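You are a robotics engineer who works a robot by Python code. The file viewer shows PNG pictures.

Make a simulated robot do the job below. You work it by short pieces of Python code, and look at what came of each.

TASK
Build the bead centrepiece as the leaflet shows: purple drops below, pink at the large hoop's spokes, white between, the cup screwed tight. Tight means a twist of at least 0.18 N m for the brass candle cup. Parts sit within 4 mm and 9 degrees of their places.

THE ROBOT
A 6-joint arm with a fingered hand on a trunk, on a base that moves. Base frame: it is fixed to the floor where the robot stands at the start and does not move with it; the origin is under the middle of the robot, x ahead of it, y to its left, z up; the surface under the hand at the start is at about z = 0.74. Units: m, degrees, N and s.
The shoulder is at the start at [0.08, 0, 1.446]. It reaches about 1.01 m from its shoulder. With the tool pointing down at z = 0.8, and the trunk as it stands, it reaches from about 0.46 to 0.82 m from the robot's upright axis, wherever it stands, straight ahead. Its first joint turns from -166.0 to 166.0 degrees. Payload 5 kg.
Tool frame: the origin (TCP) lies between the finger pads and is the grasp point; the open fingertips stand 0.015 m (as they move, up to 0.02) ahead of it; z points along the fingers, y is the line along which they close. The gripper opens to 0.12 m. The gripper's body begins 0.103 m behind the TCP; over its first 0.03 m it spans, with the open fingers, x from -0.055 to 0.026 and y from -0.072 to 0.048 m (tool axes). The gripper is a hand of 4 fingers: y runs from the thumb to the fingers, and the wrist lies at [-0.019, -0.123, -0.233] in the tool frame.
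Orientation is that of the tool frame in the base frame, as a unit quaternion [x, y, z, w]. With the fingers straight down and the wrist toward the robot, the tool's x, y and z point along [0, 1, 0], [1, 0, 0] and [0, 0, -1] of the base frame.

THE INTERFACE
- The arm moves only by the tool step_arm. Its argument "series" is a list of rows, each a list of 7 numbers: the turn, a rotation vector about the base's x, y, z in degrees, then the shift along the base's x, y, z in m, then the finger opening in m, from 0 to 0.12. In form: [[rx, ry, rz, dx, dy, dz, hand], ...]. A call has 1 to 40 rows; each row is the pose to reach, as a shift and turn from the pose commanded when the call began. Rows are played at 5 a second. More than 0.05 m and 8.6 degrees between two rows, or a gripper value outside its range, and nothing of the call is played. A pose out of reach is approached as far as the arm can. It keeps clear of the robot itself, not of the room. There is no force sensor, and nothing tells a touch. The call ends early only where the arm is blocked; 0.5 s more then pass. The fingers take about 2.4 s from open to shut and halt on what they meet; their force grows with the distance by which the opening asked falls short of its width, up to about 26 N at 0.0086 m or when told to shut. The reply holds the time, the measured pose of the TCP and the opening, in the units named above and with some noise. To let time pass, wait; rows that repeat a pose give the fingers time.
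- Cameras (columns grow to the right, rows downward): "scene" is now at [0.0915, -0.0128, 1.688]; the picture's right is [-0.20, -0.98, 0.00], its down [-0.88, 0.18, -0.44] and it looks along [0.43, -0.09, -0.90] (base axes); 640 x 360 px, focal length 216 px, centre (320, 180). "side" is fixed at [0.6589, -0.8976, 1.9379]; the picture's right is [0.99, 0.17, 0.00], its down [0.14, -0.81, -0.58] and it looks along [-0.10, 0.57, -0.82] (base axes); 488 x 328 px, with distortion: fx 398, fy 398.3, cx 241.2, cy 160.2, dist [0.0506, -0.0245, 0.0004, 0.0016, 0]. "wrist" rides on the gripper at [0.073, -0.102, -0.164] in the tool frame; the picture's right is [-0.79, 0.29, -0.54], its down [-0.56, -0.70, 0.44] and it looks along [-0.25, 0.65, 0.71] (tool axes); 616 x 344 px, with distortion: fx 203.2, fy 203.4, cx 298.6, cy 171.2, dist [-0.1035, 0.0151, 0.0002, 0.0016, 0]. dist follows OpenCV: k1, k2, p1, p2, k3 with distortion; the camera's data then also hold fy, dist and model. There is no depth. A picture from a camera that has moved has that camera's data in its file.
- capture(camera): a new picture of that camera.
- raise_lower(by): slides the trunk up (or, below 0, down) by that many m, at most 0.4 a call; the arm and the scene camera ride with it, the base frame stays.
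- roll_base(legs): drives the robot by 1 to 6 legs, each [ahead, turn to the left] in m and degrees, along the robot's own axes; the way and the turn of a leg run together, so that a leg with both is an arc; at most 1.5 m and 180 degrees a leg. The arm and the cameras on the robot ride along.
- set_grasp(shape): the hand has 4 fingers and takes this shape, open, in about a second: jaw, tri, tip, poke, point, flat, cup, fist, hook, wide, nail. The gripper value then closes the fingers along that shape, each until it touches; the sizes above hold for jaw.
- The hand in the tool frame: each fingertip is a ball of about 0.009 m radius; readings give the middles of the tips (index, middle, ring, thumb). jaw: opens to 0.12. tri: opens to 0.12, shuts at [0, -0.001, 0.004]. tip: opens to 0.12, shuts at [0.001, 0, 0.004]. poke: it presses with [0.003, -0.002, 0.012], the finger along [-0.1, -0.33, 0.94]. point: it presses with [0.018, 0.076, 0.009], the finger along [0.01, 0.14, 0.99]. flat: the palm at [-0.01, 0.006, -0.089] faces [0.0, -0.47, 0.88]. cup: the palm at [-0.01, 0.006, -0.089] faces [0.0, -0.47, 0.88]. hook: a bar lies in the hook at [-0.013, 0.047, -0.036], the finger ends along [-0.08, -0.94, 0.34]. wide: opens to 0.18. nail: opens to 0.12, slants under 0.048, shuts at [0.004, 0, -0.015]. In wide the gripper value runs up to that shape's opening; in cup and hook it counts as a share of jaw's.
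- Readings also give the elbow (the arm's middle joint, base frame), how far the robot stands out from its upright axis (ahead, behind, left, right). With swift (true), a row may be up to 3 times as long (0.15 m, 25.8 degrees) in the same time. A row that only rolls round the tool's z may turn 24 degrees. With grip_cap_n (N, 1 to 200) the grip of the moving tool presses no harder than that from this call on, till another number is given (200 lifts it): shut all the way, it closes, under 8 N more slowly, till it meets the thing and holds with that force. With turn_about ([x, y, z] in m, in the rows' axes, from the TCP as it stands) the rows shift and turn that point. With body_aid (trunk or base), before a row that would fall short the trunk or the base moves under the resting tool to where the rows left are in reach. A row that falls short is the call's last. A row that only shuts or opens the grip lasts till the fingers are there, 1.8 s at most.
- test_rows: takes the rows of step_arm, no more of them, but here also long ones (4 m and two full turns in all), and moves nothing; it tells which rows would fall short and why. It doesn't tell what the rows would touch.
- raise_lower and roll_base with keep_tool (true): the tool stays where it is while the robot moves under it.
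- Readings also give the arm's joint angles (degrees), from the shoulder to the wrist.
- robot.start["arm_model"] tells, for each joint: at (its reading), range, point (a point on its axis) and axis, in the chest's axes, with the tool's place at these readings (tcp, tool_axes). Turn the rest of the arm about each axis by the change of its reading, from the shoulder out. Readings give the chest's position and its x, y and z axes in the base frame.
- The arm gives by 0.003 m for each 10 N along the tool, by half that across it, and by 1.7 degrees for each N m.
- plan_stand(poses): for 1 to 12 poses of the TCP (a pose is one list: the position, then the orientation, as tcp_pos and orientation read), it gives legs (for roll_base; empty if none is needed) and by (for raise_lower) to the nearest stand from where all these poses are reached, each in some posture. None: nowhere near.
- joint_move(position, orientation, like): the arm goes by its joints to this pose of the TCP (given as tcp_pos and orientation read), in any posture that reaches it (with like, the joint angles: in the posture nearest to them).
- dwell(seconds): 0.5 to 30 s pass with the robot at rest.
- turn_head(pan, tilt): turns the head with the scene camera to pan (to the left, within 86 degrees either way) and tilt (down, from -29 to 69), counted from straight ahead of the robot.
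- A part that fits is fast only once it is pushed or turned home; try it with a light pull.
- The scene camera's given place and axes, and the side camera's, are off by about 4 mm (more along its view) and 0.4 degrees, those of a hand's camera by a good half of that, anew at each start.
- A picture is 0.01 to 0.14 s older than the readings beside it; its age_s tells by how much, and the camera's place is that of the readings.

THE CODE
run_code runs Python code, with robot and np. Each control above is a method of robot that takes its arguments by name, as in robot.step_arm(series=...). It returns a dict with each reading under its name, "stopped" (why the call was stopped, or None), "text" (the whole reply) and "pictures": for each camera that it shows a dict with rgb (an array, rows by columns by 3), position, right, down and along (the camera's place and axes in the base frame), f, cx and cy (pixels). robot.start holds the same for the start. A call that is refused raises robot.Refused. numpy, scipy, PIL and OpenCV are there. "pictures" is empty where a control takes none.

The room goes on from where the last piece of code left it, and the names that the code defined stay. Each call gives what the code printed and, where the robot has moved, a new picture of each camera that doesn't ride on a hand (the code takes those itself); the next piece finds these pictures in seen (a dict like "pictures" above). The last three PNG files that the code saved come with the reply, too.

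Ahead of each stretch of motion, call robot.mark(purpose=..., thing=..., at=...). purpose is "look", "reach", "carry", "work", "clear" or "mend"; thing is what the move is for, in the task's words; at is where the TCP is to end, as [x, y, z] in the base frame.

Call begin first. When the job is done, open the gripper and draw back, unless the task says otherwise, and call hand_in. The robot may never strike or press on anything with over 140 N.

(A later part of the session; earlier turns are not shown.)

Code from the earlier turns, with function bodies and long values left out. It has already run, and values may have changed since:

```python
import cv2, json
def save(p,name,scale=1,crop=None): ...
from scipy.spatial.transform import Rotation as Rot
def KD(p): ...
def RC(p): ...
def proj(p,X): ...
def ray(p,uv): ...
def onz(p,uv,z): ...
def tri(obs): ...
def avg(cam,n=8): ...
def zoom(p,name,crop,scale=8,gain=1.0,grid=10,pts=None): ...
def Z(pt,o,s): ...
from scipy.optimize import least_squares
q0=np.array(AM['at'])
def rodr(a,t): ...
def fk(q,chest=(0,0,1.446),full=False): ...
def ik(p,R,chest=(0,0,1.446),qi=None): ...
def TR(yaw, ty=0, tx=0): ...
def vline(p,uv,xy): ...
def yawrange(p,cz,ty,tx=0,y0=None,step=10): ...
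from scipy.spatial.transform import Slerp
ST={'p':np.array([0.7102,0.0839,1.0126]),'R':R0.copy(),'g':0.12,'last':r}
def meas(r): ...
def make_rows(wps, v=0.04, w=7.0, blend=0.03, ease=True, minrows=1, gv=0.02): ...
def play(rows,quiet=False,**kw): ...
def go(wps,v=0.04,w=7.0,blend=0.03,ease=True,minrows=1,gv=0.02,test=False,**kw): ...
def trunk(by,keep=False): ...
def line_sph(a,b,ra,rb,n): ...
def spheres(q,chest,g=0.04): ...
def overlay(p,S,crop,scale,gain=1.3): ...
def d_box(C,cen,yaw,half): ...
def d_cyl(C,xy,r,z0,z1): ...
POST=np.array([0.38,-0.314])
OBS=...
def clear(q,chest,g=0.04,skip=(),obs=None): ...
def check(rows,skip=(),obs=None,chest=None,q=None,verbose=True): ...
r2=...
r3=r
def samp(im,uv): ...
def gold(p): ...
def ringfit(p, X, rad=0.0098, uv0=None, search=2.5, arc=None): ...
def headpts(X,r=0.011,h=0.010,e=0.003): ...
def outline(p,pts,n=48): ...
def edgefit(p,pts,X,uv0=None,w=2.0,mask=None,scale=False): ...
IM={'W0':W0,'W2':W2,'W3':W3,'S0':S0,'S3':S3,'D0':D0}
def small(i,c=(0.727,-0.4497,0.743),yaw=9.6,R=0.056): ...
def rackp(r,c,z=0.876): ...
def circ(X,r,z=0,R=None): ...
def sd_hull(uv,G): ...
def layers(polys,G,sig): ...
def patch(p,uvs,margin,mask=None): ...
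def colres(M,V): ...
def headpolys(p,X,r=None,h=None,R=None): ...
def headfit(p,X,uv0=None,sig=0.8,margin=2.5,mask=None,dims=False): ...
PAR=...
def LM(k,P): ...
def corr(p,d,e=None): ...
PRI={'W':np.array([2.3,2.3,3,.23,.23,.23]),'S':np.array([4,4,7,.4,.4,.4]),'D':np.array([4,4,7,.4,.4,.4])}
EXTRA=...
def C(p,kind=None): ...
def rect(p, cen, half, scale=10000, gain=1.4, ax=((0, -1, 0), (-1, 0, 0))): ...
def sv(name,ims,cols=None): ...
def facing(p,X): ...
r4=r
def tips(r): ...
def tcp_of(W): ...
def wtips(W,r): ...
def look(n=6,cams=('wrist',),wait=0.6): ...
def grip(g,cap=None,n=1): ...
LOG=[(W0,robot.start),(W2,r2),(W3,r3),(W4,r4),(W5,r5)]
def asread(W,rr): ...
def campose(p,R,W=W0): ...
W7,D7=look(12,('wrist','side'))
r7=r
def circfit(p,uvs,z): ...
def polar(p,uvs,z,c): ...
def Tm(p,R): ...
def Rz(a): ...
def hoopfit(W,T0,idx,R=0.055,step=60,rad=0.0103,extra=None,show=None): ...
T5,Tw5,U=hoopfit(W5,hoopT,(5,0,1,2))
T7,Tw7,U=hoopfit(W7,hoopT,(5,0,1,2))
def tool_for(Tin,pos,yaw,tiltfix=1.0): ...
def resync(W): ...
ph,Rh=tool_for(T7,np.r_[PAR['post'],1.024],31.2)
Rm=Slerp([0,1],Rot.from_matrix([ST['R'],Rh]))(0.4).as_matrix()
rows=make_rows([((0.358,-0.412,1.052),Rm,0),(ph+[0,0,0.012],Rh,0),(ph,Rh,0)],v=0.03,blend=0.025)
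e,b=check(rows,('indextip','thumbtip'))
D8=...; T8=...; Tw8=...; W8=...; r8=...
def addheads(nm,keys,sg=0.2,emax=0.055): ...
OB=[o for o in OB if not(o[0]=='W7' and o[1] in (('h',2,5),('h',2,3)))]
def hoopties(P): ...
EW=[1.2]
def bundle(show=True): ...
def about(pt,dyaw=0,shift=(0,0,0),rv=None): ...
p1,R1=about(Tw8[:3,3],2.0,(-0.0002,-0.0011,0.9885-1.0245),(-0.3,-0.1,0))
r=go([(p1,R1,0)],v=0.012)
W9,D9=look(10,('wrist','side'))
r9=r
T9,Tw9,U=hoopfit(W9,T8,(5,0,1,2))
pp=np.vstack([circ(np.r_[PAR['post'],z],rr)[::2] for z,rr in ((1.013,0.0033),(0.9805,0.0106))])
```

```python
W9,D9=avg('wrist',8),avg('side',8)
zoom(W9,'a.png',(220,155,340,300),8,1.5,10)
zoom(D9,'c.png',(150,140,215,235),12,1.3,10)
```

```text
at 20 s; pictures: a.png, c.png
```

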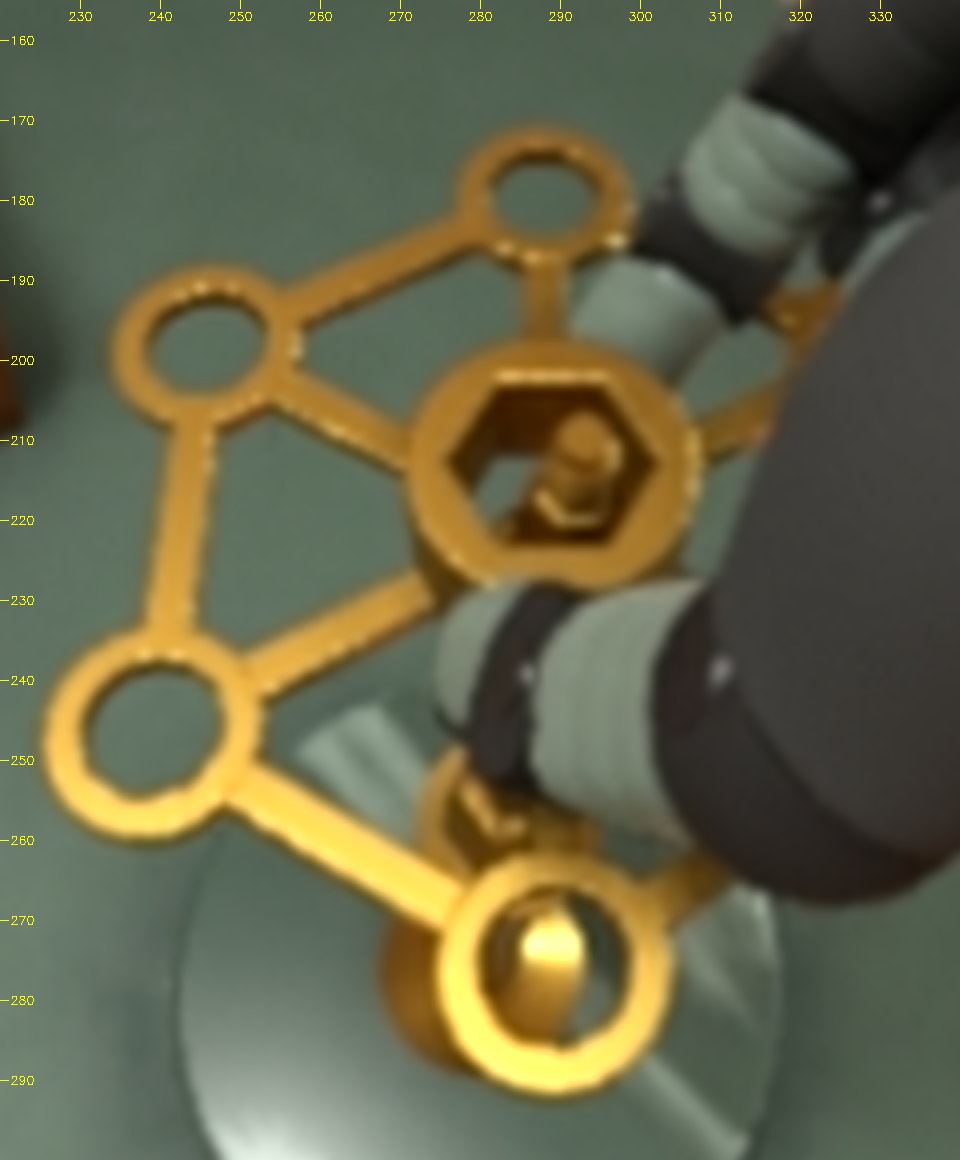

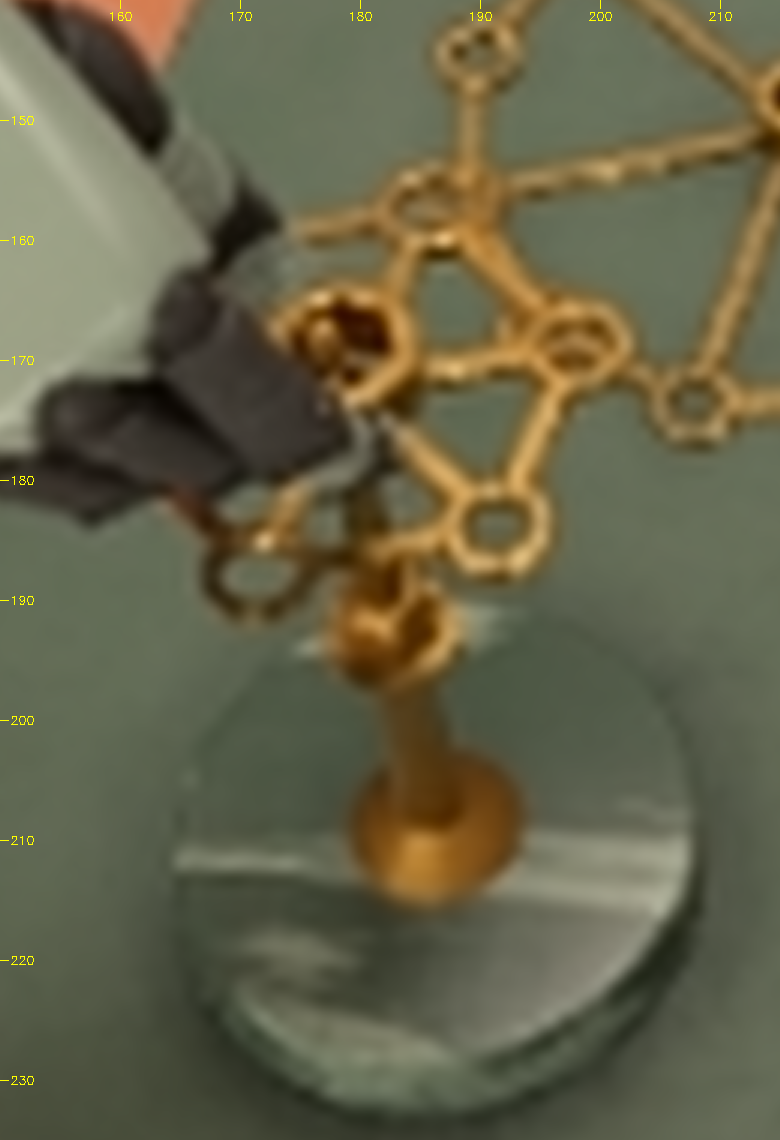

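```python
def eyeL(i,R=0.055,step=60): return np.array([R*np.cos(np.radians(step*i)),R*np.sin(np.radians(step*i)),0])
def posefit(T0,obs,pri=(10,10)):
    def mk(x): return Tm(T0[:3,3]+x[:3]*1e-3,Rot.from_rotvec(x[3:],degrees=True).as_matrix()@T0[:3,:3])
    def f(x):
        T=mk(x);return np.r_[np.concatenate([(proj(c,T[:3,:3]@l+T[:3,3])[0]-u)/s for c,l,u,s in obs]),x[:3]/pri[0],x[3:]/pri[1]]
    s=least_squares(f,np.zeros(6));T=mk(s.x)
    print('pose',T[:3,3],Rot.from_matrix(T[:3,:3]).as_euler('xyz',degrees=True),'rms',np.sqrt(np.mean(s.fun[:-6]**2)).round(2),'sd',np.sqrt(np.diag(np.linalg.inv(s.jac.T@s.jac))).round(2));return T
def eyeobs(p,d,o,s,z,R=0.055,step=60,search=1.2,sg=0.2):
    c=C(p);out=[]
    for i,a in d.items():
        uv=Z(a,o,s);out.append((c,eyeL(i,R,step),ringfit(c,onz(c,uv,z)[0],0.0103,uv,search),sg))
    return out
ow=eyeobs(W9,{5:(545,195),0:(207,346),1:(155,732),2:(555,970)},(220,155),8,0.9885)
od=eyeobs(D9,{4:(255,571),5:(497,526),0:(577,343),1:(437,205)},(150,140),12,0.9885,search=0.5,sg=0.3)
Tw9=posefit(Tm(np.r_[POST,0.9885],Rz(25)),ow)
Tw9=posefit(Tm(np.r_[POST,0.9885],Rz(25)),ow+od)
T9=np.linalg.inv(Tm(*tcp_of(W9)))@Tw9
for T in (T5,T7,T8,T9): print('in tool: hub at grip height',(T@[0,0,0.010,1])[:3],'axis',T[:3,2])
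print('tip',onz(C(W9),Z((500,490),(268,185),20),1.013))
print(r9['fingertips'],wtips(W9,r9))
```

```text
pose [ 0.3796 -0.319   0.9884] [-1.2828  3.8132 24.4328] rms 0.59 sd [0.31 0.22 0.97 0.48 0.72 0.14]
pose [ 0.3795 -0.319   0.9885] [-1.1267  3.6125 24.4129] rms 1.06 sd [0.18 0.14 0.53 0.42 0.51 0.12]
in tool: hub at grip height [ 0.0004 -0.003   0.004 ] axis [ 0.4559 -0.0038 -0.89  ]
in tool: hub at grip height [ 0.0009 -0.0019  0.0048] axis [ 0.4653  0.0111 -0.8851]
in tool: hub at grip height [ 0.0017 -0.0018  0.0046] axis [ 0.4704  0.0185 -0.8822]
in tool: hub at grip height [ 0.0046 -0.0026  0.0057] axis [ 0.5214  0.0071 -0.8533]
tip [[ 0.3767 -0.3194  1.013 ]]
[[0.0008, 0.0216, 0.0052], [-0.0108, -0.0025, -0.0697], [-0.0334, -0.0049, -0.0777], [0.0013, -0.0262, 0.0027]] [[ 0.391  -0.3405  0.9975]
 [ 0.3629 -0.3017  0.9993]]
at 20 s; pictures: none, as the robot has not moved
```

```python
print(resync(W9))
robot.mark(purpose='carry',thing='small hoop',at=[0.377,-0.319,0.89])
p1,R1=tool_for(T9,(0.3770,-0.3195,0.9865),31.2)
r=go([(p1,R1,0)],v=0.012,w=5,grip_cap_n=6)
W10,D10=look(8,('wrist','side'));r10=r;LOG.append((W10,r10));print('cam-read',(tcp_of(W10)[0]-meas(r)[0])*1000,'cam-cmd',(tcp_of(W10)[0]-ST['p'])*1000)
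def track(W,Tin,idx,R=0.055,step=60,search=3.5):
    c=C(W);Tt=Tm(*tcp_of(W));T=Tt@Tin
    for it in range(2):
        obs=[(c,eyeL(i,R,step),ringfit(c,T[:3,:3]@eyeL(i,R,step)+T[:3,3],0.0103,None,search if it==0 else 1.5),0.2) for i in idx]
        T=posefit(T,obs,(4,5))
    Ti=np.linalg.inv(Tt)@T;print('in tool',(Ti@[0,0,0.010,1])[:3],Ti[:3,2]);return Ti,T,np.array([o[2] for o in obs])
T10,Tw10,U=track(W10,T9,(5,0,1,2))
pp=np.vstack([circ(np.r_[0.377,-0.3195,z],rr)[::2] for z,rr in ((1.013,0.0033),(0.9805,0.0106))])
zoom(W10,'a.png',(220,155,340,300),8,1.5,10,np.r_[U,proj(C(W10),pp)])
zoom(D10,'c.png',(155,150,205,200),20,1.3,10)
```

```text
(array([ 0.4096, -0.8171, -0.481 ]), array([0.0846, 0.0392, 0.0034]))
t 21.1 n 4 p [ 0.3729 -0.3256  0.9987] err mm [-0.6  0.4 -0.3] rot [ 0.07 -0.18 -0.16] w 0.0315 tips [0.0008, 0.0216, 0.0052] [0.0011, -0.0265, 0.0031] chest 1.5573 q [71.7, -5.3, 0.0, 108.2, 40.0, -76.5, -12.9]
cam-read [ 0.8186 -0.6315  0.467 ] cam-cmd [ 0.1692 -0.2118  0.1464]
pose [ 0.3782 -0.3196  0.9816] [-2.9419 -1.3617 30.0445] rms 0.45 sd [0.37 0.16 1.02 0.57 0.82 0.14]
pose [ 0.3787 -0.3196  0.9807] [-3.3286 -1.5545 29.8787] rms 0.43 sd [0.37 0.16 1.03 0.57 0.84 0.16]
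in tool [ 0.0024 -0.0024  0.0113] [ 0.5084 -0.0548 -0.8594]
at 21 s; pictures: scene, side, a.png, c.png
```

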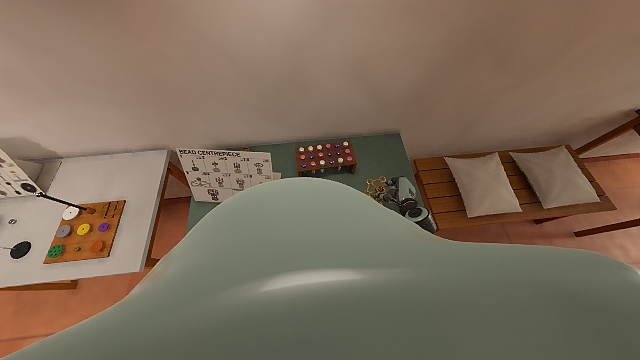

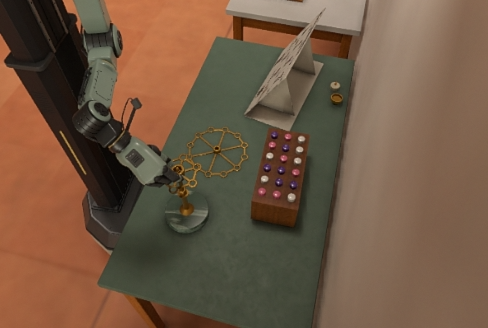

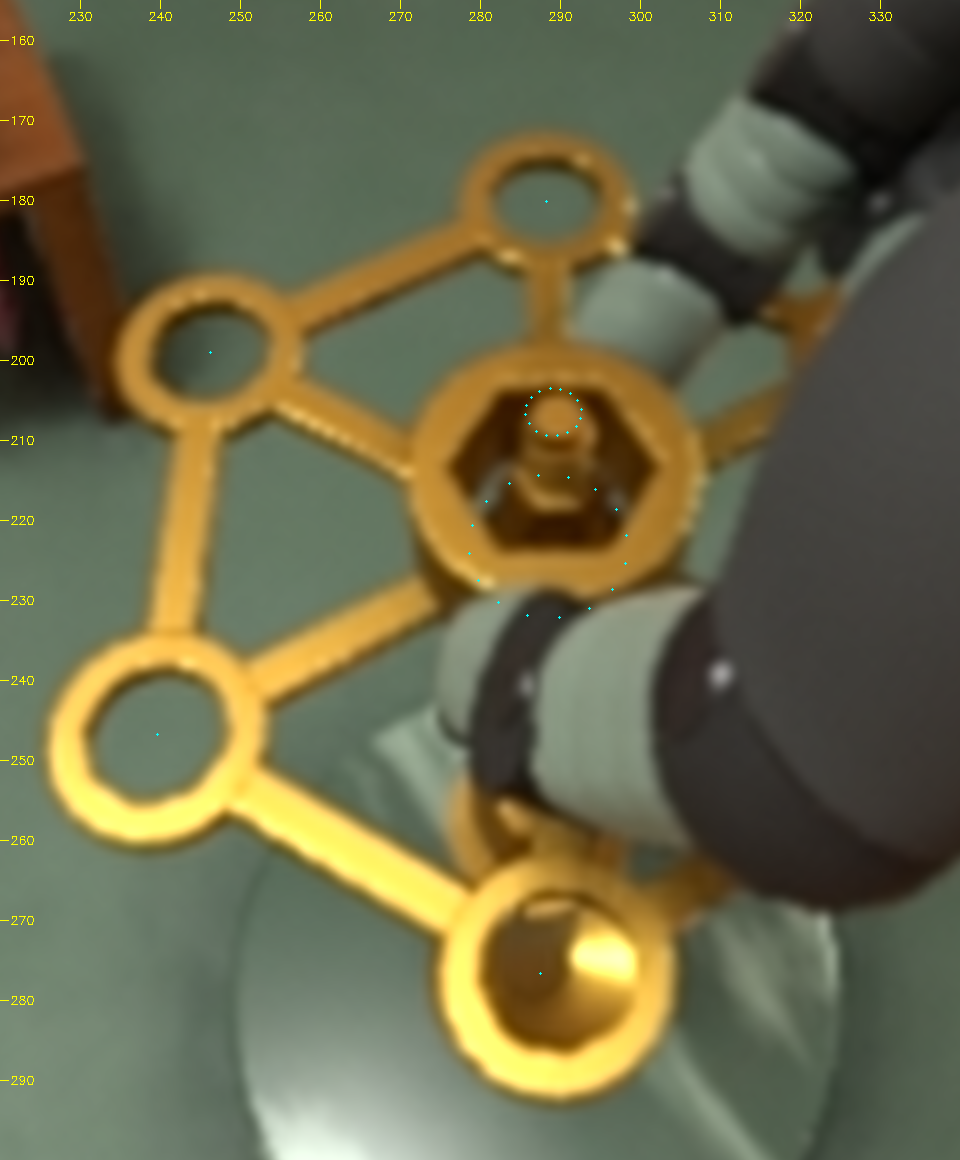

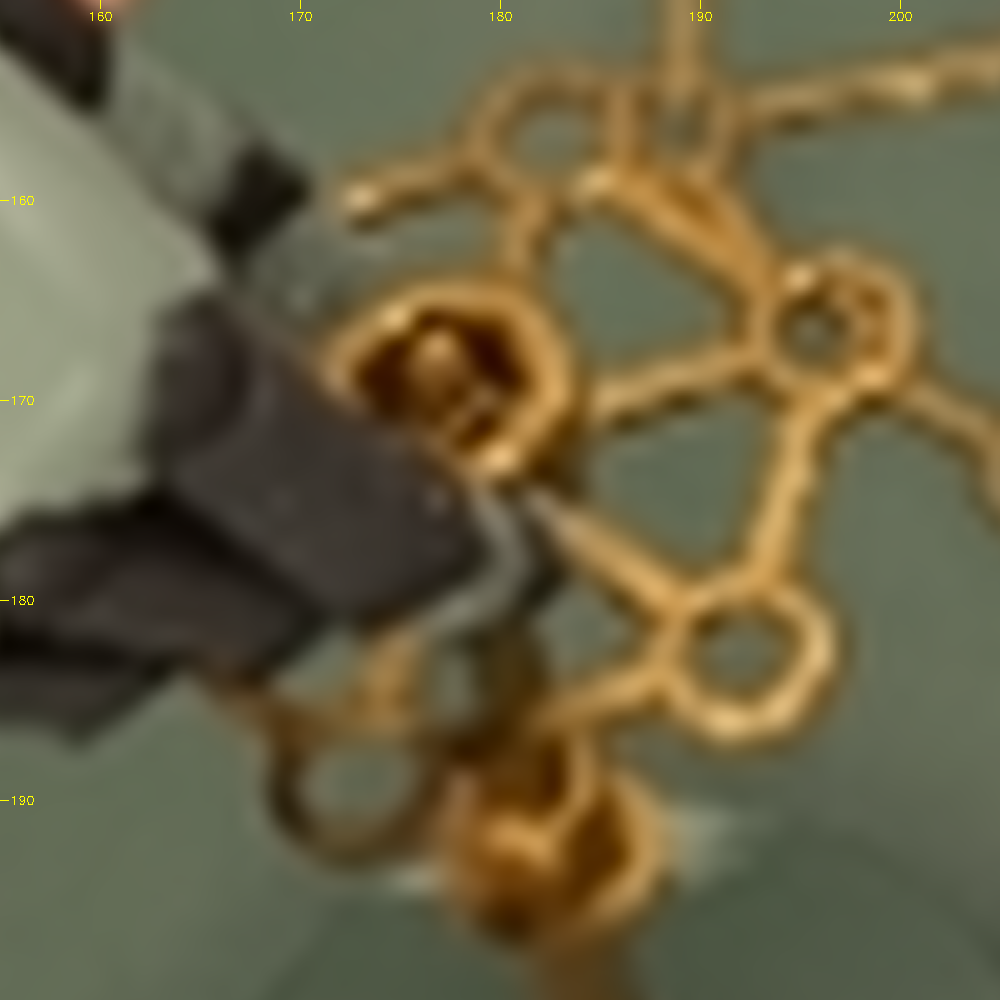

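```python
rows=make_rows([(ST['p']+[0,0,-0.012],ST['R'],0)],v=0.004,ease=False)
r=play(rows)
W11=look(6)
def shiftof(Wa,Wb,box):
    x0,y0,x1,y1=box;a=gold(Wa)[y0:y1,x0:x1].astype(np.float32);b=gold(Wb)[y0-6:y1+6,x0-6:x1+6].astype(np.float32)
    m=cv2.matchTemplate(b,a,cv2.TM_CCOEFF_NORMED);m=cv2.resize(m,None,fx=10,fy=10,interpolation=cv2.INTER_CUBIC);j,i=np.unravel_index(m.argmax(),m.shape);return np.array([(i+.5)/10-.5-6,(j+.5)/10-.5-6]),m.max()
sh=[shiftof(W10,W11,b) for b in ((276,170,300,190),(232,187,260,211),(224,232,254,262))];print(sh)
if max(np.abs(s[0]).max() for s in sh)<0.8:
    rows=make_rows([(ST['p']+[0,0,0.902-0.9745],ST['R'],0)],v=0.01);check(rows,('indextip','thumbtip'))
    r=play(rows)
W12,D12=look(8,('wrist','side'));r12=r;LOG.append((W12,r12));print('cam-read',(tcp_of(W12)[0]-meas(r)[0])*1000,'cam-cmd',(tcp_of(W12)[0]-ST['p'])*1000)
print([shiftof(W10,W12,b) for b in ((276,170,300,190),(232,187,260,211),(224,232,254,262))])
zoom(W12,'a.png',(220,120,350,300),7,1.5,10)
zoom(D12,'c.png',(135,140,215,235),11,1.3,10)
```

```text
t 22.4 n 4 p [ 0.3737 -0.3251  0.9873] err mm [0.2 0.9 0.3] rot [ 0.07 -0.18 -0.16] w 0.0327 tips [0.0008, 0.0222, 0.0042] [0.0011, -0.0265, 0.0031] chest 1.5573 q [71.8, -5.5, 0.0, 106.3, 40.3, -75.0, -14.2]
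[(array([ 0.75, -0.65]), np.float32(0.99763584)), (array([ 0.65, -0.55]), np.float32(1.0042723)), (array([ 0.15, -0.65]), np.float32(1.0013878))]
rows 10 ik 0.0 {'post': (8, 'curl', 0), 'rack': (211, 'index', 9), 'wall': (440, 'index', 0), 'leaflet': (479, 'cam', 9), 'table': (175, 'curl', 9)} qmin [ 72.  -5.  94.  40. -75. -23.] qmax [ 72.  -5. 106.  43. -66. -14.]
t 24.6 n 10 p [ 0.372  -0.324   0.9124] err mm [-1.5  2.  -2.1] rot [ 0.07 -0.18 -0.16] w 0.0303 tips [0.001, 0.023, 0.005] [0.0011, -0.0265, 0.0031] chest 1.5573 q [71.9, -5.3, 0.0, 93.8, 43.2, -65.9, -23.0]
cam-read [ 0.7707 -0.5874  1.3587] cam-cmd [-0.7787  1.4323 -0.7619]
[(array([0.55, 2.15]), np.float32(0.38835567)), (array([2.15, 1.55]), np.float32(0.95870674)), (array([0.75, 0.35]), np.float32(0.98934364))]
at 25 s; pictures: scene, side, a.png, c.png
```

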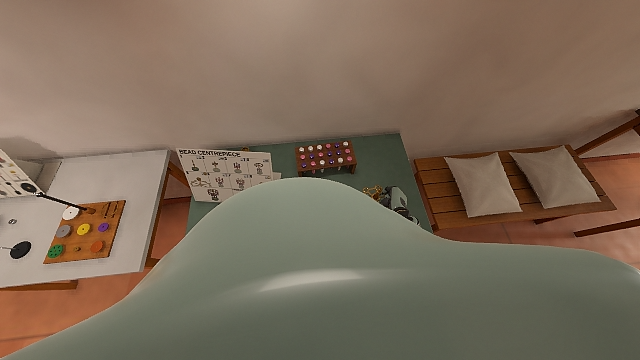

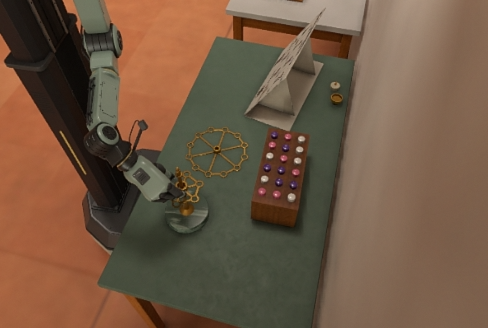

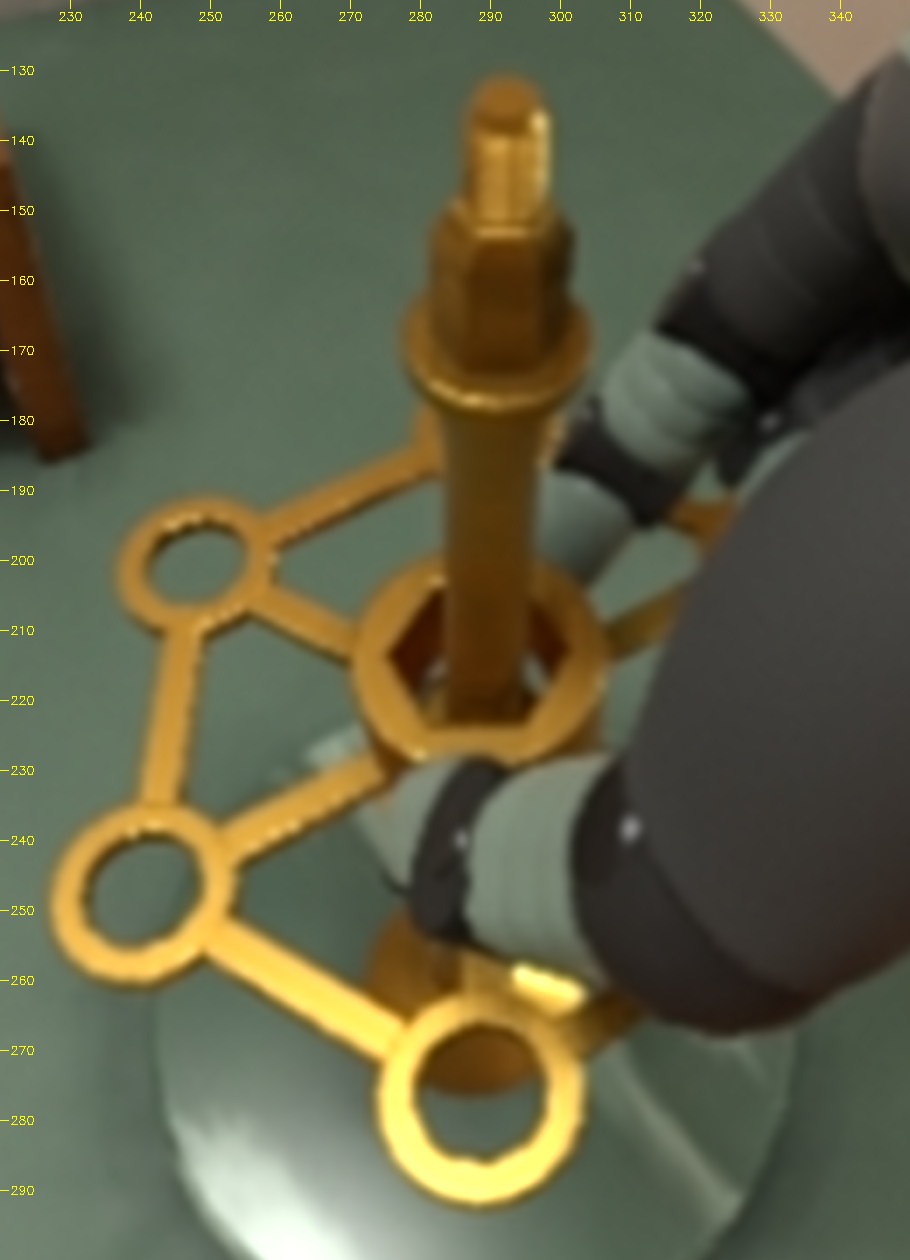

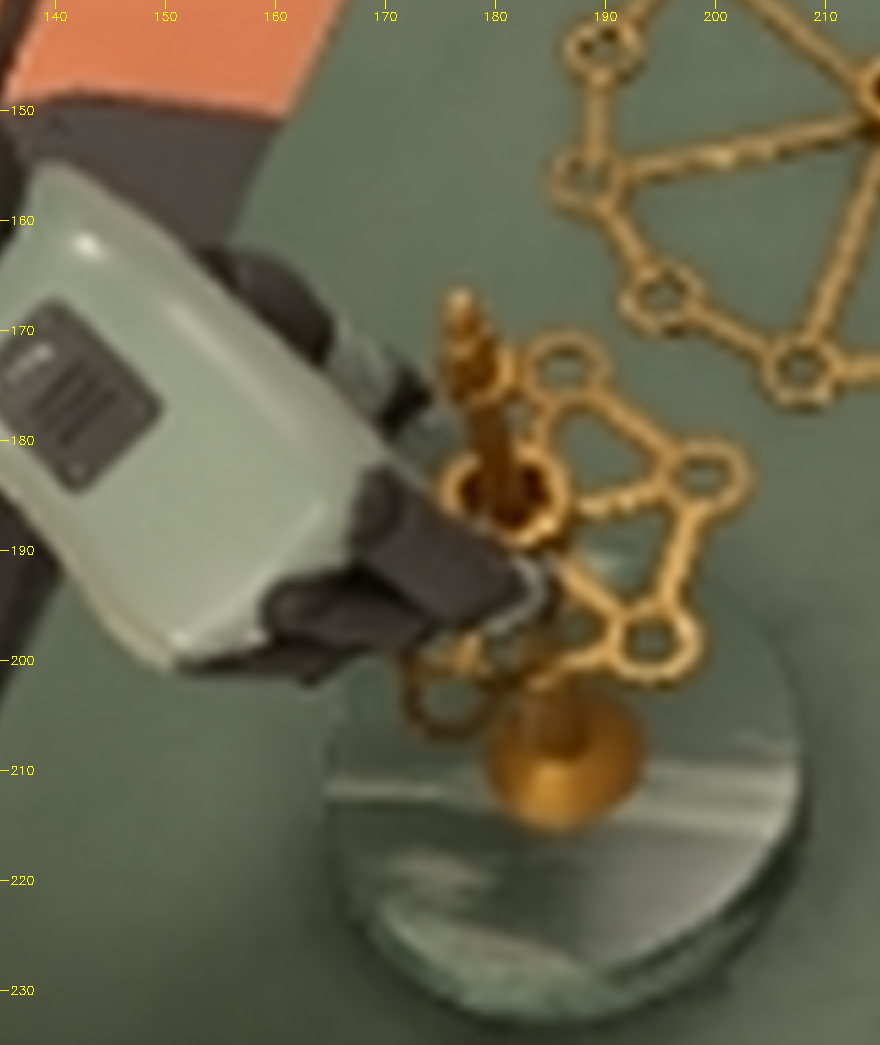

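```python
ow=eyeobs(W12,{0:(197,566),1:(143,893),2:(482,1100)},(220,120),7,0.90)
hx=[(387,660),(432,728),(527,728),(567,658)]
od=eyeobs(D12,{4:(452,695),5:(650,637),0:(703,475),1:(565,368)},(135,140),11,0.90,search=0.7,sg=0.3)
Tw12=posefit(Tm(np.r_[POST,0.90],Rz(30)),ow+od)
print(onz(C(W12),[Z(a,(220,120),7) for a in hx],0.9175))
c2b=[Z(a,(220,120),7) for a in [(402,335),(420,378),(460,400),(500,405),(545,395),(578,368),(592,335)]]
print(circfit(C(W12),c2b,0.9805),onz(C(W12),Z((505,103),(220,120),7),1.013))
T12=np.linalg.inv(Tm(*tcp_of(W12)))@Tw12;print((T12@[0,0,0.010,1])[:3],T12[:3,2])
```

```text
pose [ 0.3759 -0.3185  0.8967] [-1.7029  1.8526 29.2499] rms 0.65 sd [0.25 0.12 0.68 0.75 0.56 0.16]
[[ 0.3804 -0.3051  0.9175]
 [ 0.3682 -0.3055  0.9175]
 [ 0.3618 -0.3166  0.9175]
 [ 0.3683 -0.327   0.9175]]
(array([ 0.3764, -0.3182]), np.float64(0.010157162113605046)) [[ 0.3743 -0.3169  1.013 ]]
[ 0.0021 -0.0027  0.0095] [ 0.5541 -0.0157 -0.8323]
at 25 s; pictures: none, as the robot has not moved
```

```python
resync(W12)
p1,R1=tool_for(T12,(0.3766,-0.3186,0.8772),31.2)
p0_,R0_=tool_for(T12,(0.3766,-0.3186,0.893),31.2)
rows=make_rows([(p0_,R0_,0),(p1,R1,0)],v=0.005,w=3,blend=0.002,ease=False);check(rows,('indextip','thumbtip'))
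r=play(rows)
W13,D13=look(8,('wrist','side'));r13=r;LOG.append((W13,r13));print('cam-read',(tcp_of(W13)[0]-meas(r)[0])*1000,'cam-cmd',(tcp_of(W13)[0]-ST['p'])*1000)
T13,Tw13,U=track(W13,T12,(0,1,2))
zoom(W13,'a.png',(220,100,350,300),6,1.5,10,U)
zoom(D13,'c.png',(135,140,215,235),11,1.3,10)
```

```text
rows 5 ik 0.0 {'post': (8, 'curl', 0), 'rack': (206, 'index', 4), 'wall': (440, 'index', 0), 'leaflet': (481, 'thumb', 3), 'table': (152, 'curl', 4)} qmin [ 72.  -3.  87.  45. -68. -26.] qmax [ 73.  -3.  91.  46. -67. -24.]
t 26.0 n 5 p [ 0.373  -0.3267  0.8946] err mm [-0.5 -1.2  0.7] rot [ 0.   -0.3   0.21] w 0.0304 tips [0.001, 0.023, 0.005] [0.0011, -0.0265, 0.0031] chest 1.5573 q [72.9, -2.5, 0.0, 87.1, 46.3, -67.0, -27.0]
cam-read [0.5954 1.2356 0.0203] cam-cmd [ 0.0997 -0.0052  0.7092]
pose [ 0.3773 -0.3191  0.876 ] [-1.4765  1.3356 30.417 ] rms 0.09 sd [0.64 0.15 2.2  1.54 1.05 0.19]
pose [ 0.3773 -0.3191  0.8756] [-1.1598  0.9079 30.4291] rms 0.04 sd [0.63 0.14 2.18 1.54 1.05 0.2 ]
in tool [ 0.001  -0.0021  0.0116] [ 0.5727 -0.0299 -0.8193]
at 26 s; pictures: scene, side, a.png, c.png
```

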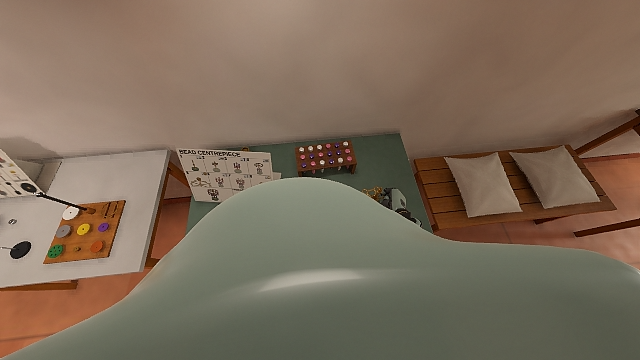

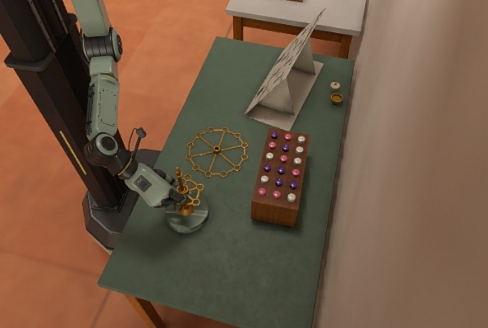

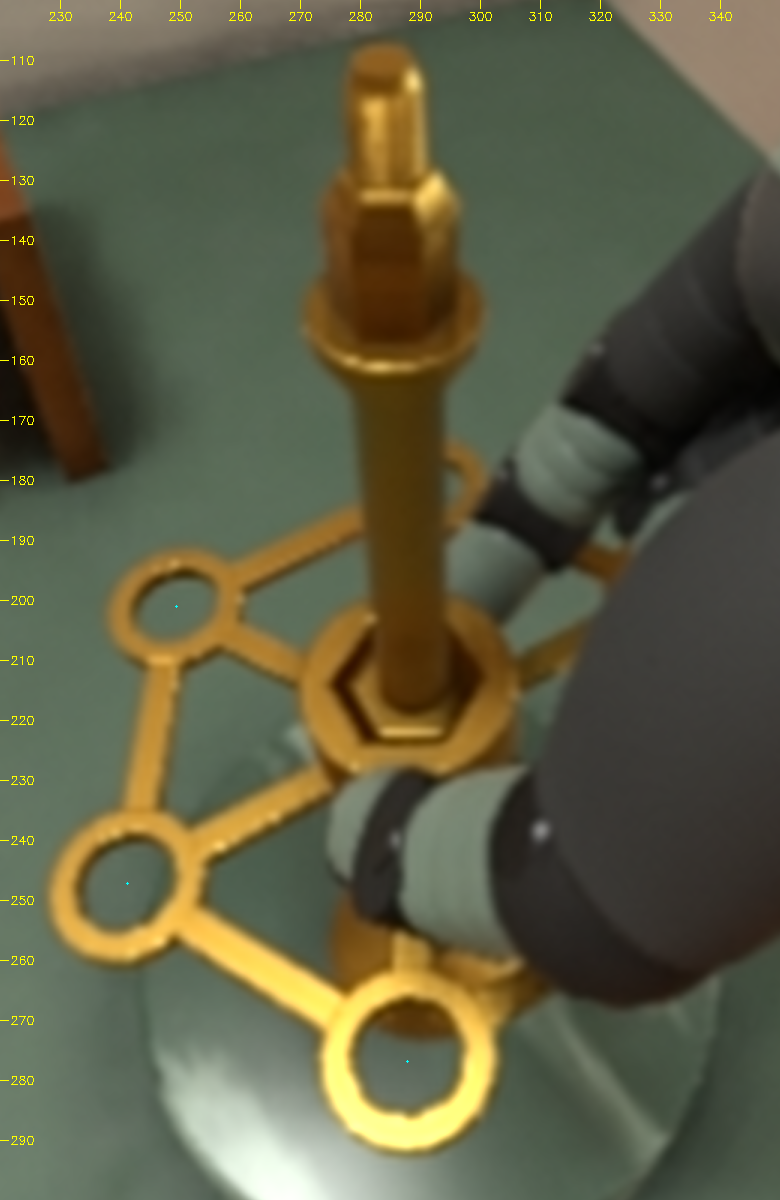

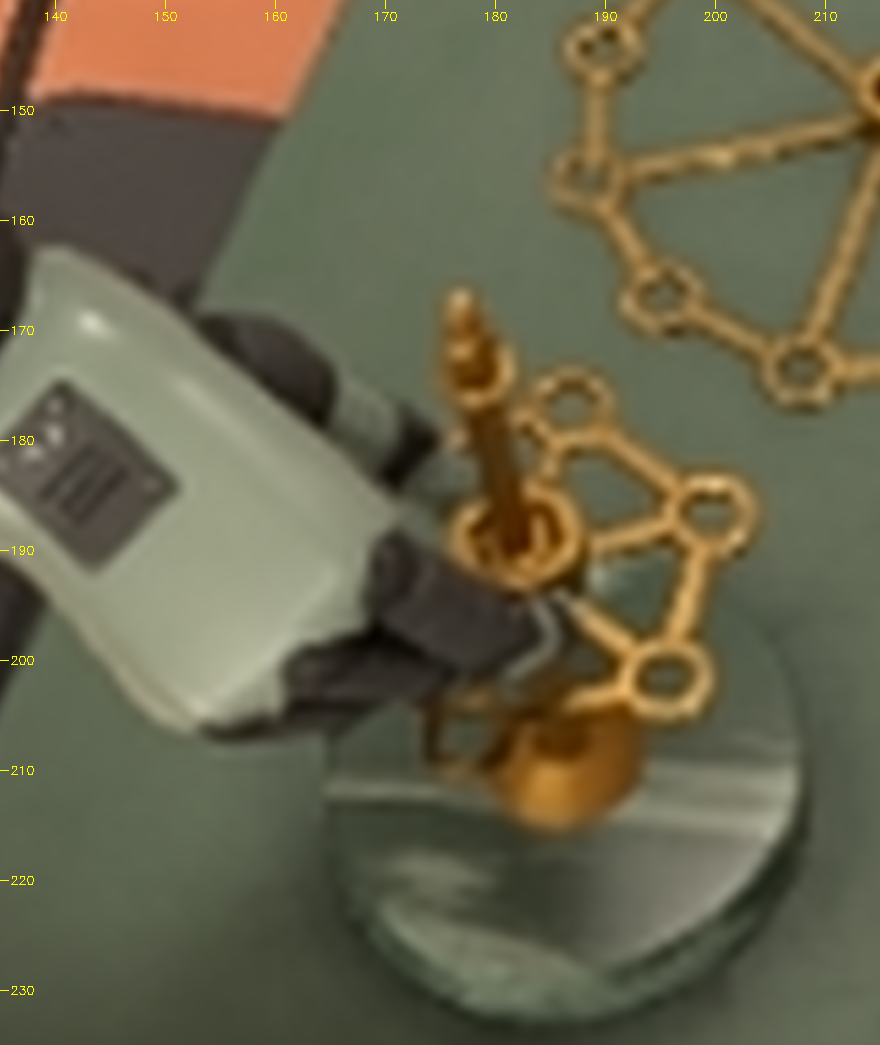

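```python
robot.mark(purpose='work',thing='small hoop',at=(ST['p']+[0,0,-0.0015]).tolist())
r=play([[0,0,0,0,0,-0.0015,0.0]])
robot.mark(purpose='clear',thing='small hoop',at=[0.34,-0.35,1.04])
r=grip(0.052)
W14,D14=look(8,('wrist','side'));r14=r;LOG.append((W14,r14))
T14,Tw14,U=track(W14,T13,(0,1,2))
zoom(W14,'a.png',(220,100,350,300),6,1.5,10,U)
def reach(p,R,cz):
    p=np.array(p,float);q=q0.copy();q[0]=-np.degrees(np.arctan2(p[1],p[0]))
    R1=TR(-q[0]);sl=Slerp([0,1],Rot.from_matrix([R1,R]))
    for t in (0.34,0.67,1): q,e=ik(p,sl(t).as_matrix(),(0,0,cz),q)
    return q,e
for cz in (1.557,1.52,1.49,1.46):
  for yaw in (-47.6,-30,42.4):
    print(cz,yaw,[[ (int(q[3]) if e<0.5 else -1) for q,e in [reach(LM(('h',a,b),PAR),TR(yaw),cz) for b in (0,3,5)]] for a in range(3)])
```

```text
t 26.4 n 1 p [ 0.3729 -0.3261  0.8934] err mm [-0.6 -0.6  1. ] rot [ 0.   -0.3   0.21] w 0.0304 tips [0.001, 0.023, 0.005] [0.0011, -0.0265, 0.0031] chest 1.5573 q [72.9, -2.5, 0.0, 86.9, 46.3, -66.8, -27.1]
t 28.0 n 1 p [ 0.3736 -0.3254  0.8927] err mm [0.1 0.1 0.3] rot [ 0.   -0.3   0.21] w 0.0504 tips [0.0004, 0.0348, 0.0049] [0.0004, -0.036, 0.0036] chest 1.5573 q [72.8, -2.5, 0.0, 86.9, 46.3, -66.7, -27.1]
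pose [ 0.3774 -0.3183  0.8726] [ 3.4893 -5.8175 30.2646] rms 0.39 sd [0.56 0.14 1.81 1.64 0.95 0.25]
pose [ 0.3776 -0.3183  0.8715] [ 4.2791 -6.9147 30.3143] rms 0.1 sd [0.55 0.16 1.73 1.63 0.93 0.26]
in tool [-0.0017 -0.0021  0.0137] [ 0.4409  0.0297 -0.8971]
1.557 -47.6 [[76, 75, 69], [65, 64, 58], [52, 51, 43]]
1.557 -30 [[80, 77, 70], [70, 67, 59], [58, 55, 45]]
1.557 42.4 [[67, 53, 31], [55, 36, -1], [37, -1, -1]]
1.52 -47.6 [[83, 82, 77], [73, 72, 67], [61, 60, 54]]
1.52 -30 [[87, 84, 77], [77, 75, 68], [67, 64, 55]]
1.52 42.4 [[75, 62, 46], [64, 49, 19], [49, 25, -1]]
1.49 -47.6 [[88, 87, 82], [78, 78, 73], [67, 67, 61]]
1.49 -30 [[92, 89, 83], [83, 80, 73], [73, 70, 62]]
1.49 42.4 [[80, 68, 54], [70, 56, 37], [57, 39, -1]]
1.46 -47.6 [[92, 92, 87], [83, 83, 78], [73, 72, 66]]
1.46 -30 [[96, 94, 87], [88, 85, 78], [78, 75, 68]]
1.46 42.4 [[85, 74, 60], [75, 63, 46], [63, 48, 11]]
at 28 s; pictures: scene, side, a.png
```

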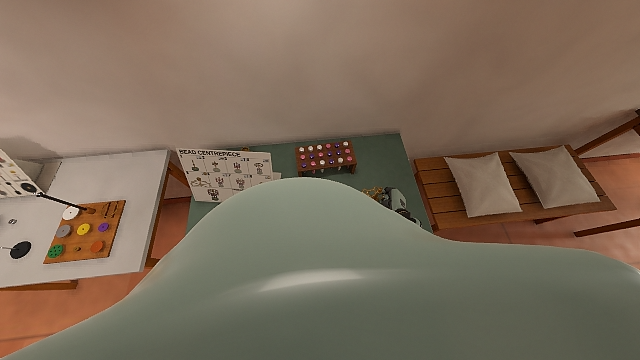

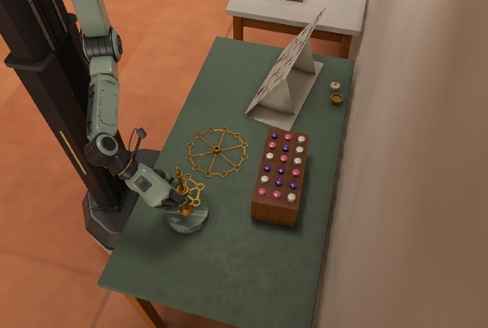

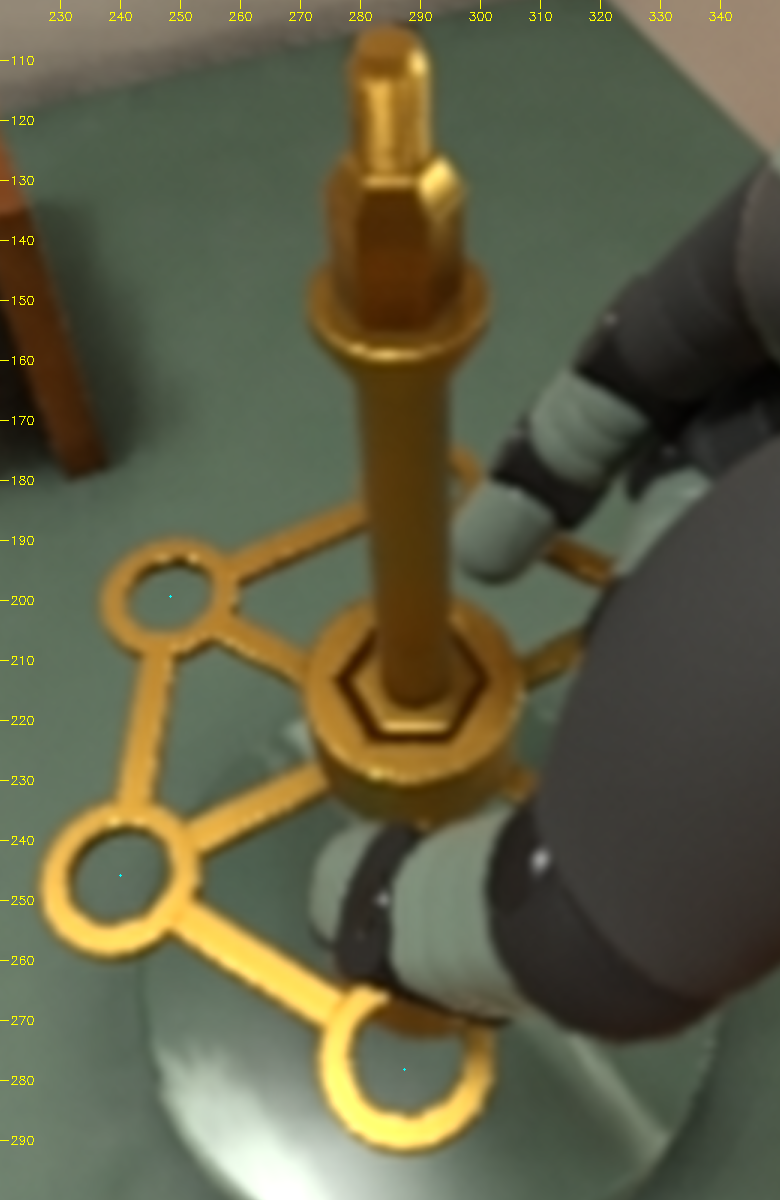

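```python
resync(W14)
POST[:]=(0.3772,-0.3191)
OBS['post']=lambda C_:np.minimum.reduce([d_cyl(C_,POST,0.004,0.74,1.013),d_cyl(C_,POST,0.007,0.74,0.9995),d_cyl(C_,POST,0.0102,0.974,0.981)])
OBS['rack']=lambda C_:d_box(C_,np.array([0.6653,-0.1563,0.806]),-2.6,np.array([0.071,0.148,0.066]))
zt_=ST['R'][:,2];pA=ST['p']-zt_*0.065
YP=-47.6
hA=LM(('h',0,3),PAR)
rows=make_rows([(pA,ST['R'],0.052),(np.r_[pA[:2]+[0.004,0.02],1.055],TR(-47.6,18),0.052),((0.45,-0.25,1.05),TR(YP,5),0.052),(np.r_[hA[:2],0.95],TR(YP),0.052)],v=0.04,blend=0.03)
e,b=check(rows)
if e<1 and b['post'][0]>5:
    robot.mark(purpose='clear',thing='small hoop',at=[0.45,-0.25,1.05])
    r=play(rows)
    robot.mark(purpose='reach',thing='purple drop',at=np.round(hA,4).tolist())
    r=robot.set_grasp(shape='tri');ST['last']=r;ST['g']=0.12;print(r['text'])
    W15,D15,S15=look(8,('wrist','side','scene'));r15=r;LOG.append((W15,r15));print('cam-read',(tcp_of(W15)[0]-meas(r)[0])*1000,'cam-cmd',(tcp_of(W15)[0]-ST['p'])*1000)
    zoom(W15,'a.png',(0,0,616,344),2.2,1.5,50)
    zoom(D15,'b.png',(155,80,325,235),7,1.3,10)
```

```text
rows 15 ik 0.0 {'post': (18, 'curl', 0), 'rack': (64, 'indextip', 14), 'wall': (177, 'index', 14), 'leaflet': (155, 'cam', 14), 'table': (148, 'indextip', 0)} qmin [ 13.  -6.  88. -22. -84. -26.] qmax [ 76.  10. 125.  46. -68.  37.]
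t 31.5 n 15 p [ 0.6183 -0.1764  0.95  ] err mm [-0.2  0.9  0. ] rot [-0.32 -0.12 -0.09] w 0.0504 tips [0.0004, 0.0348, 0.0049] [0.0004, -0.036, 0.0036] chest 1.5573 q [12.6, 10.1, 0.0, 89.5, -22.0, -69.2, 37.3]
time_s: 32.4
tcp_pos: [0.6182, -0.1766, 0.9499]
orientation: [0.933, 0.361, 0.001, 0.002]
grip_width: 0.1097
shape: tri
fingertips: [[0.0112, 0.0683, 0.0035], [-0.0111, 0.064, 0.0049], [-0.0333, -0.0075, -0.0662], [0.0003, -0.0697, 0.0017]]
joint angles: [12.6, 10.0, 0.0, 89.6, -21.9, -69.1, 37.3]
elbow: [0.1862, -0.0251, 1.1634]
trunk travel left (down, up): [-0.837, 0.003]
robot x, y, heading: [-0.0027, 0.0004, 0.1]
stands out: [0.685, 0.296, 0.338, 0.338]
chest position: [0.001, -0.0005, 1.5576]
chest axes: [[1.0, 0.0, -0.0001], [0.0, 1.0, 0.0], [0.0001, 0.0, 1.0]]
head pan, tilt: [-11.8, 63.8]
cam-read [ 0.5543 -0.6446  0.0886] cam-cmd [ 0.2043  0.0663 -0.0114]
at 34 s; pictures: scene, side, a.png, b.png
```

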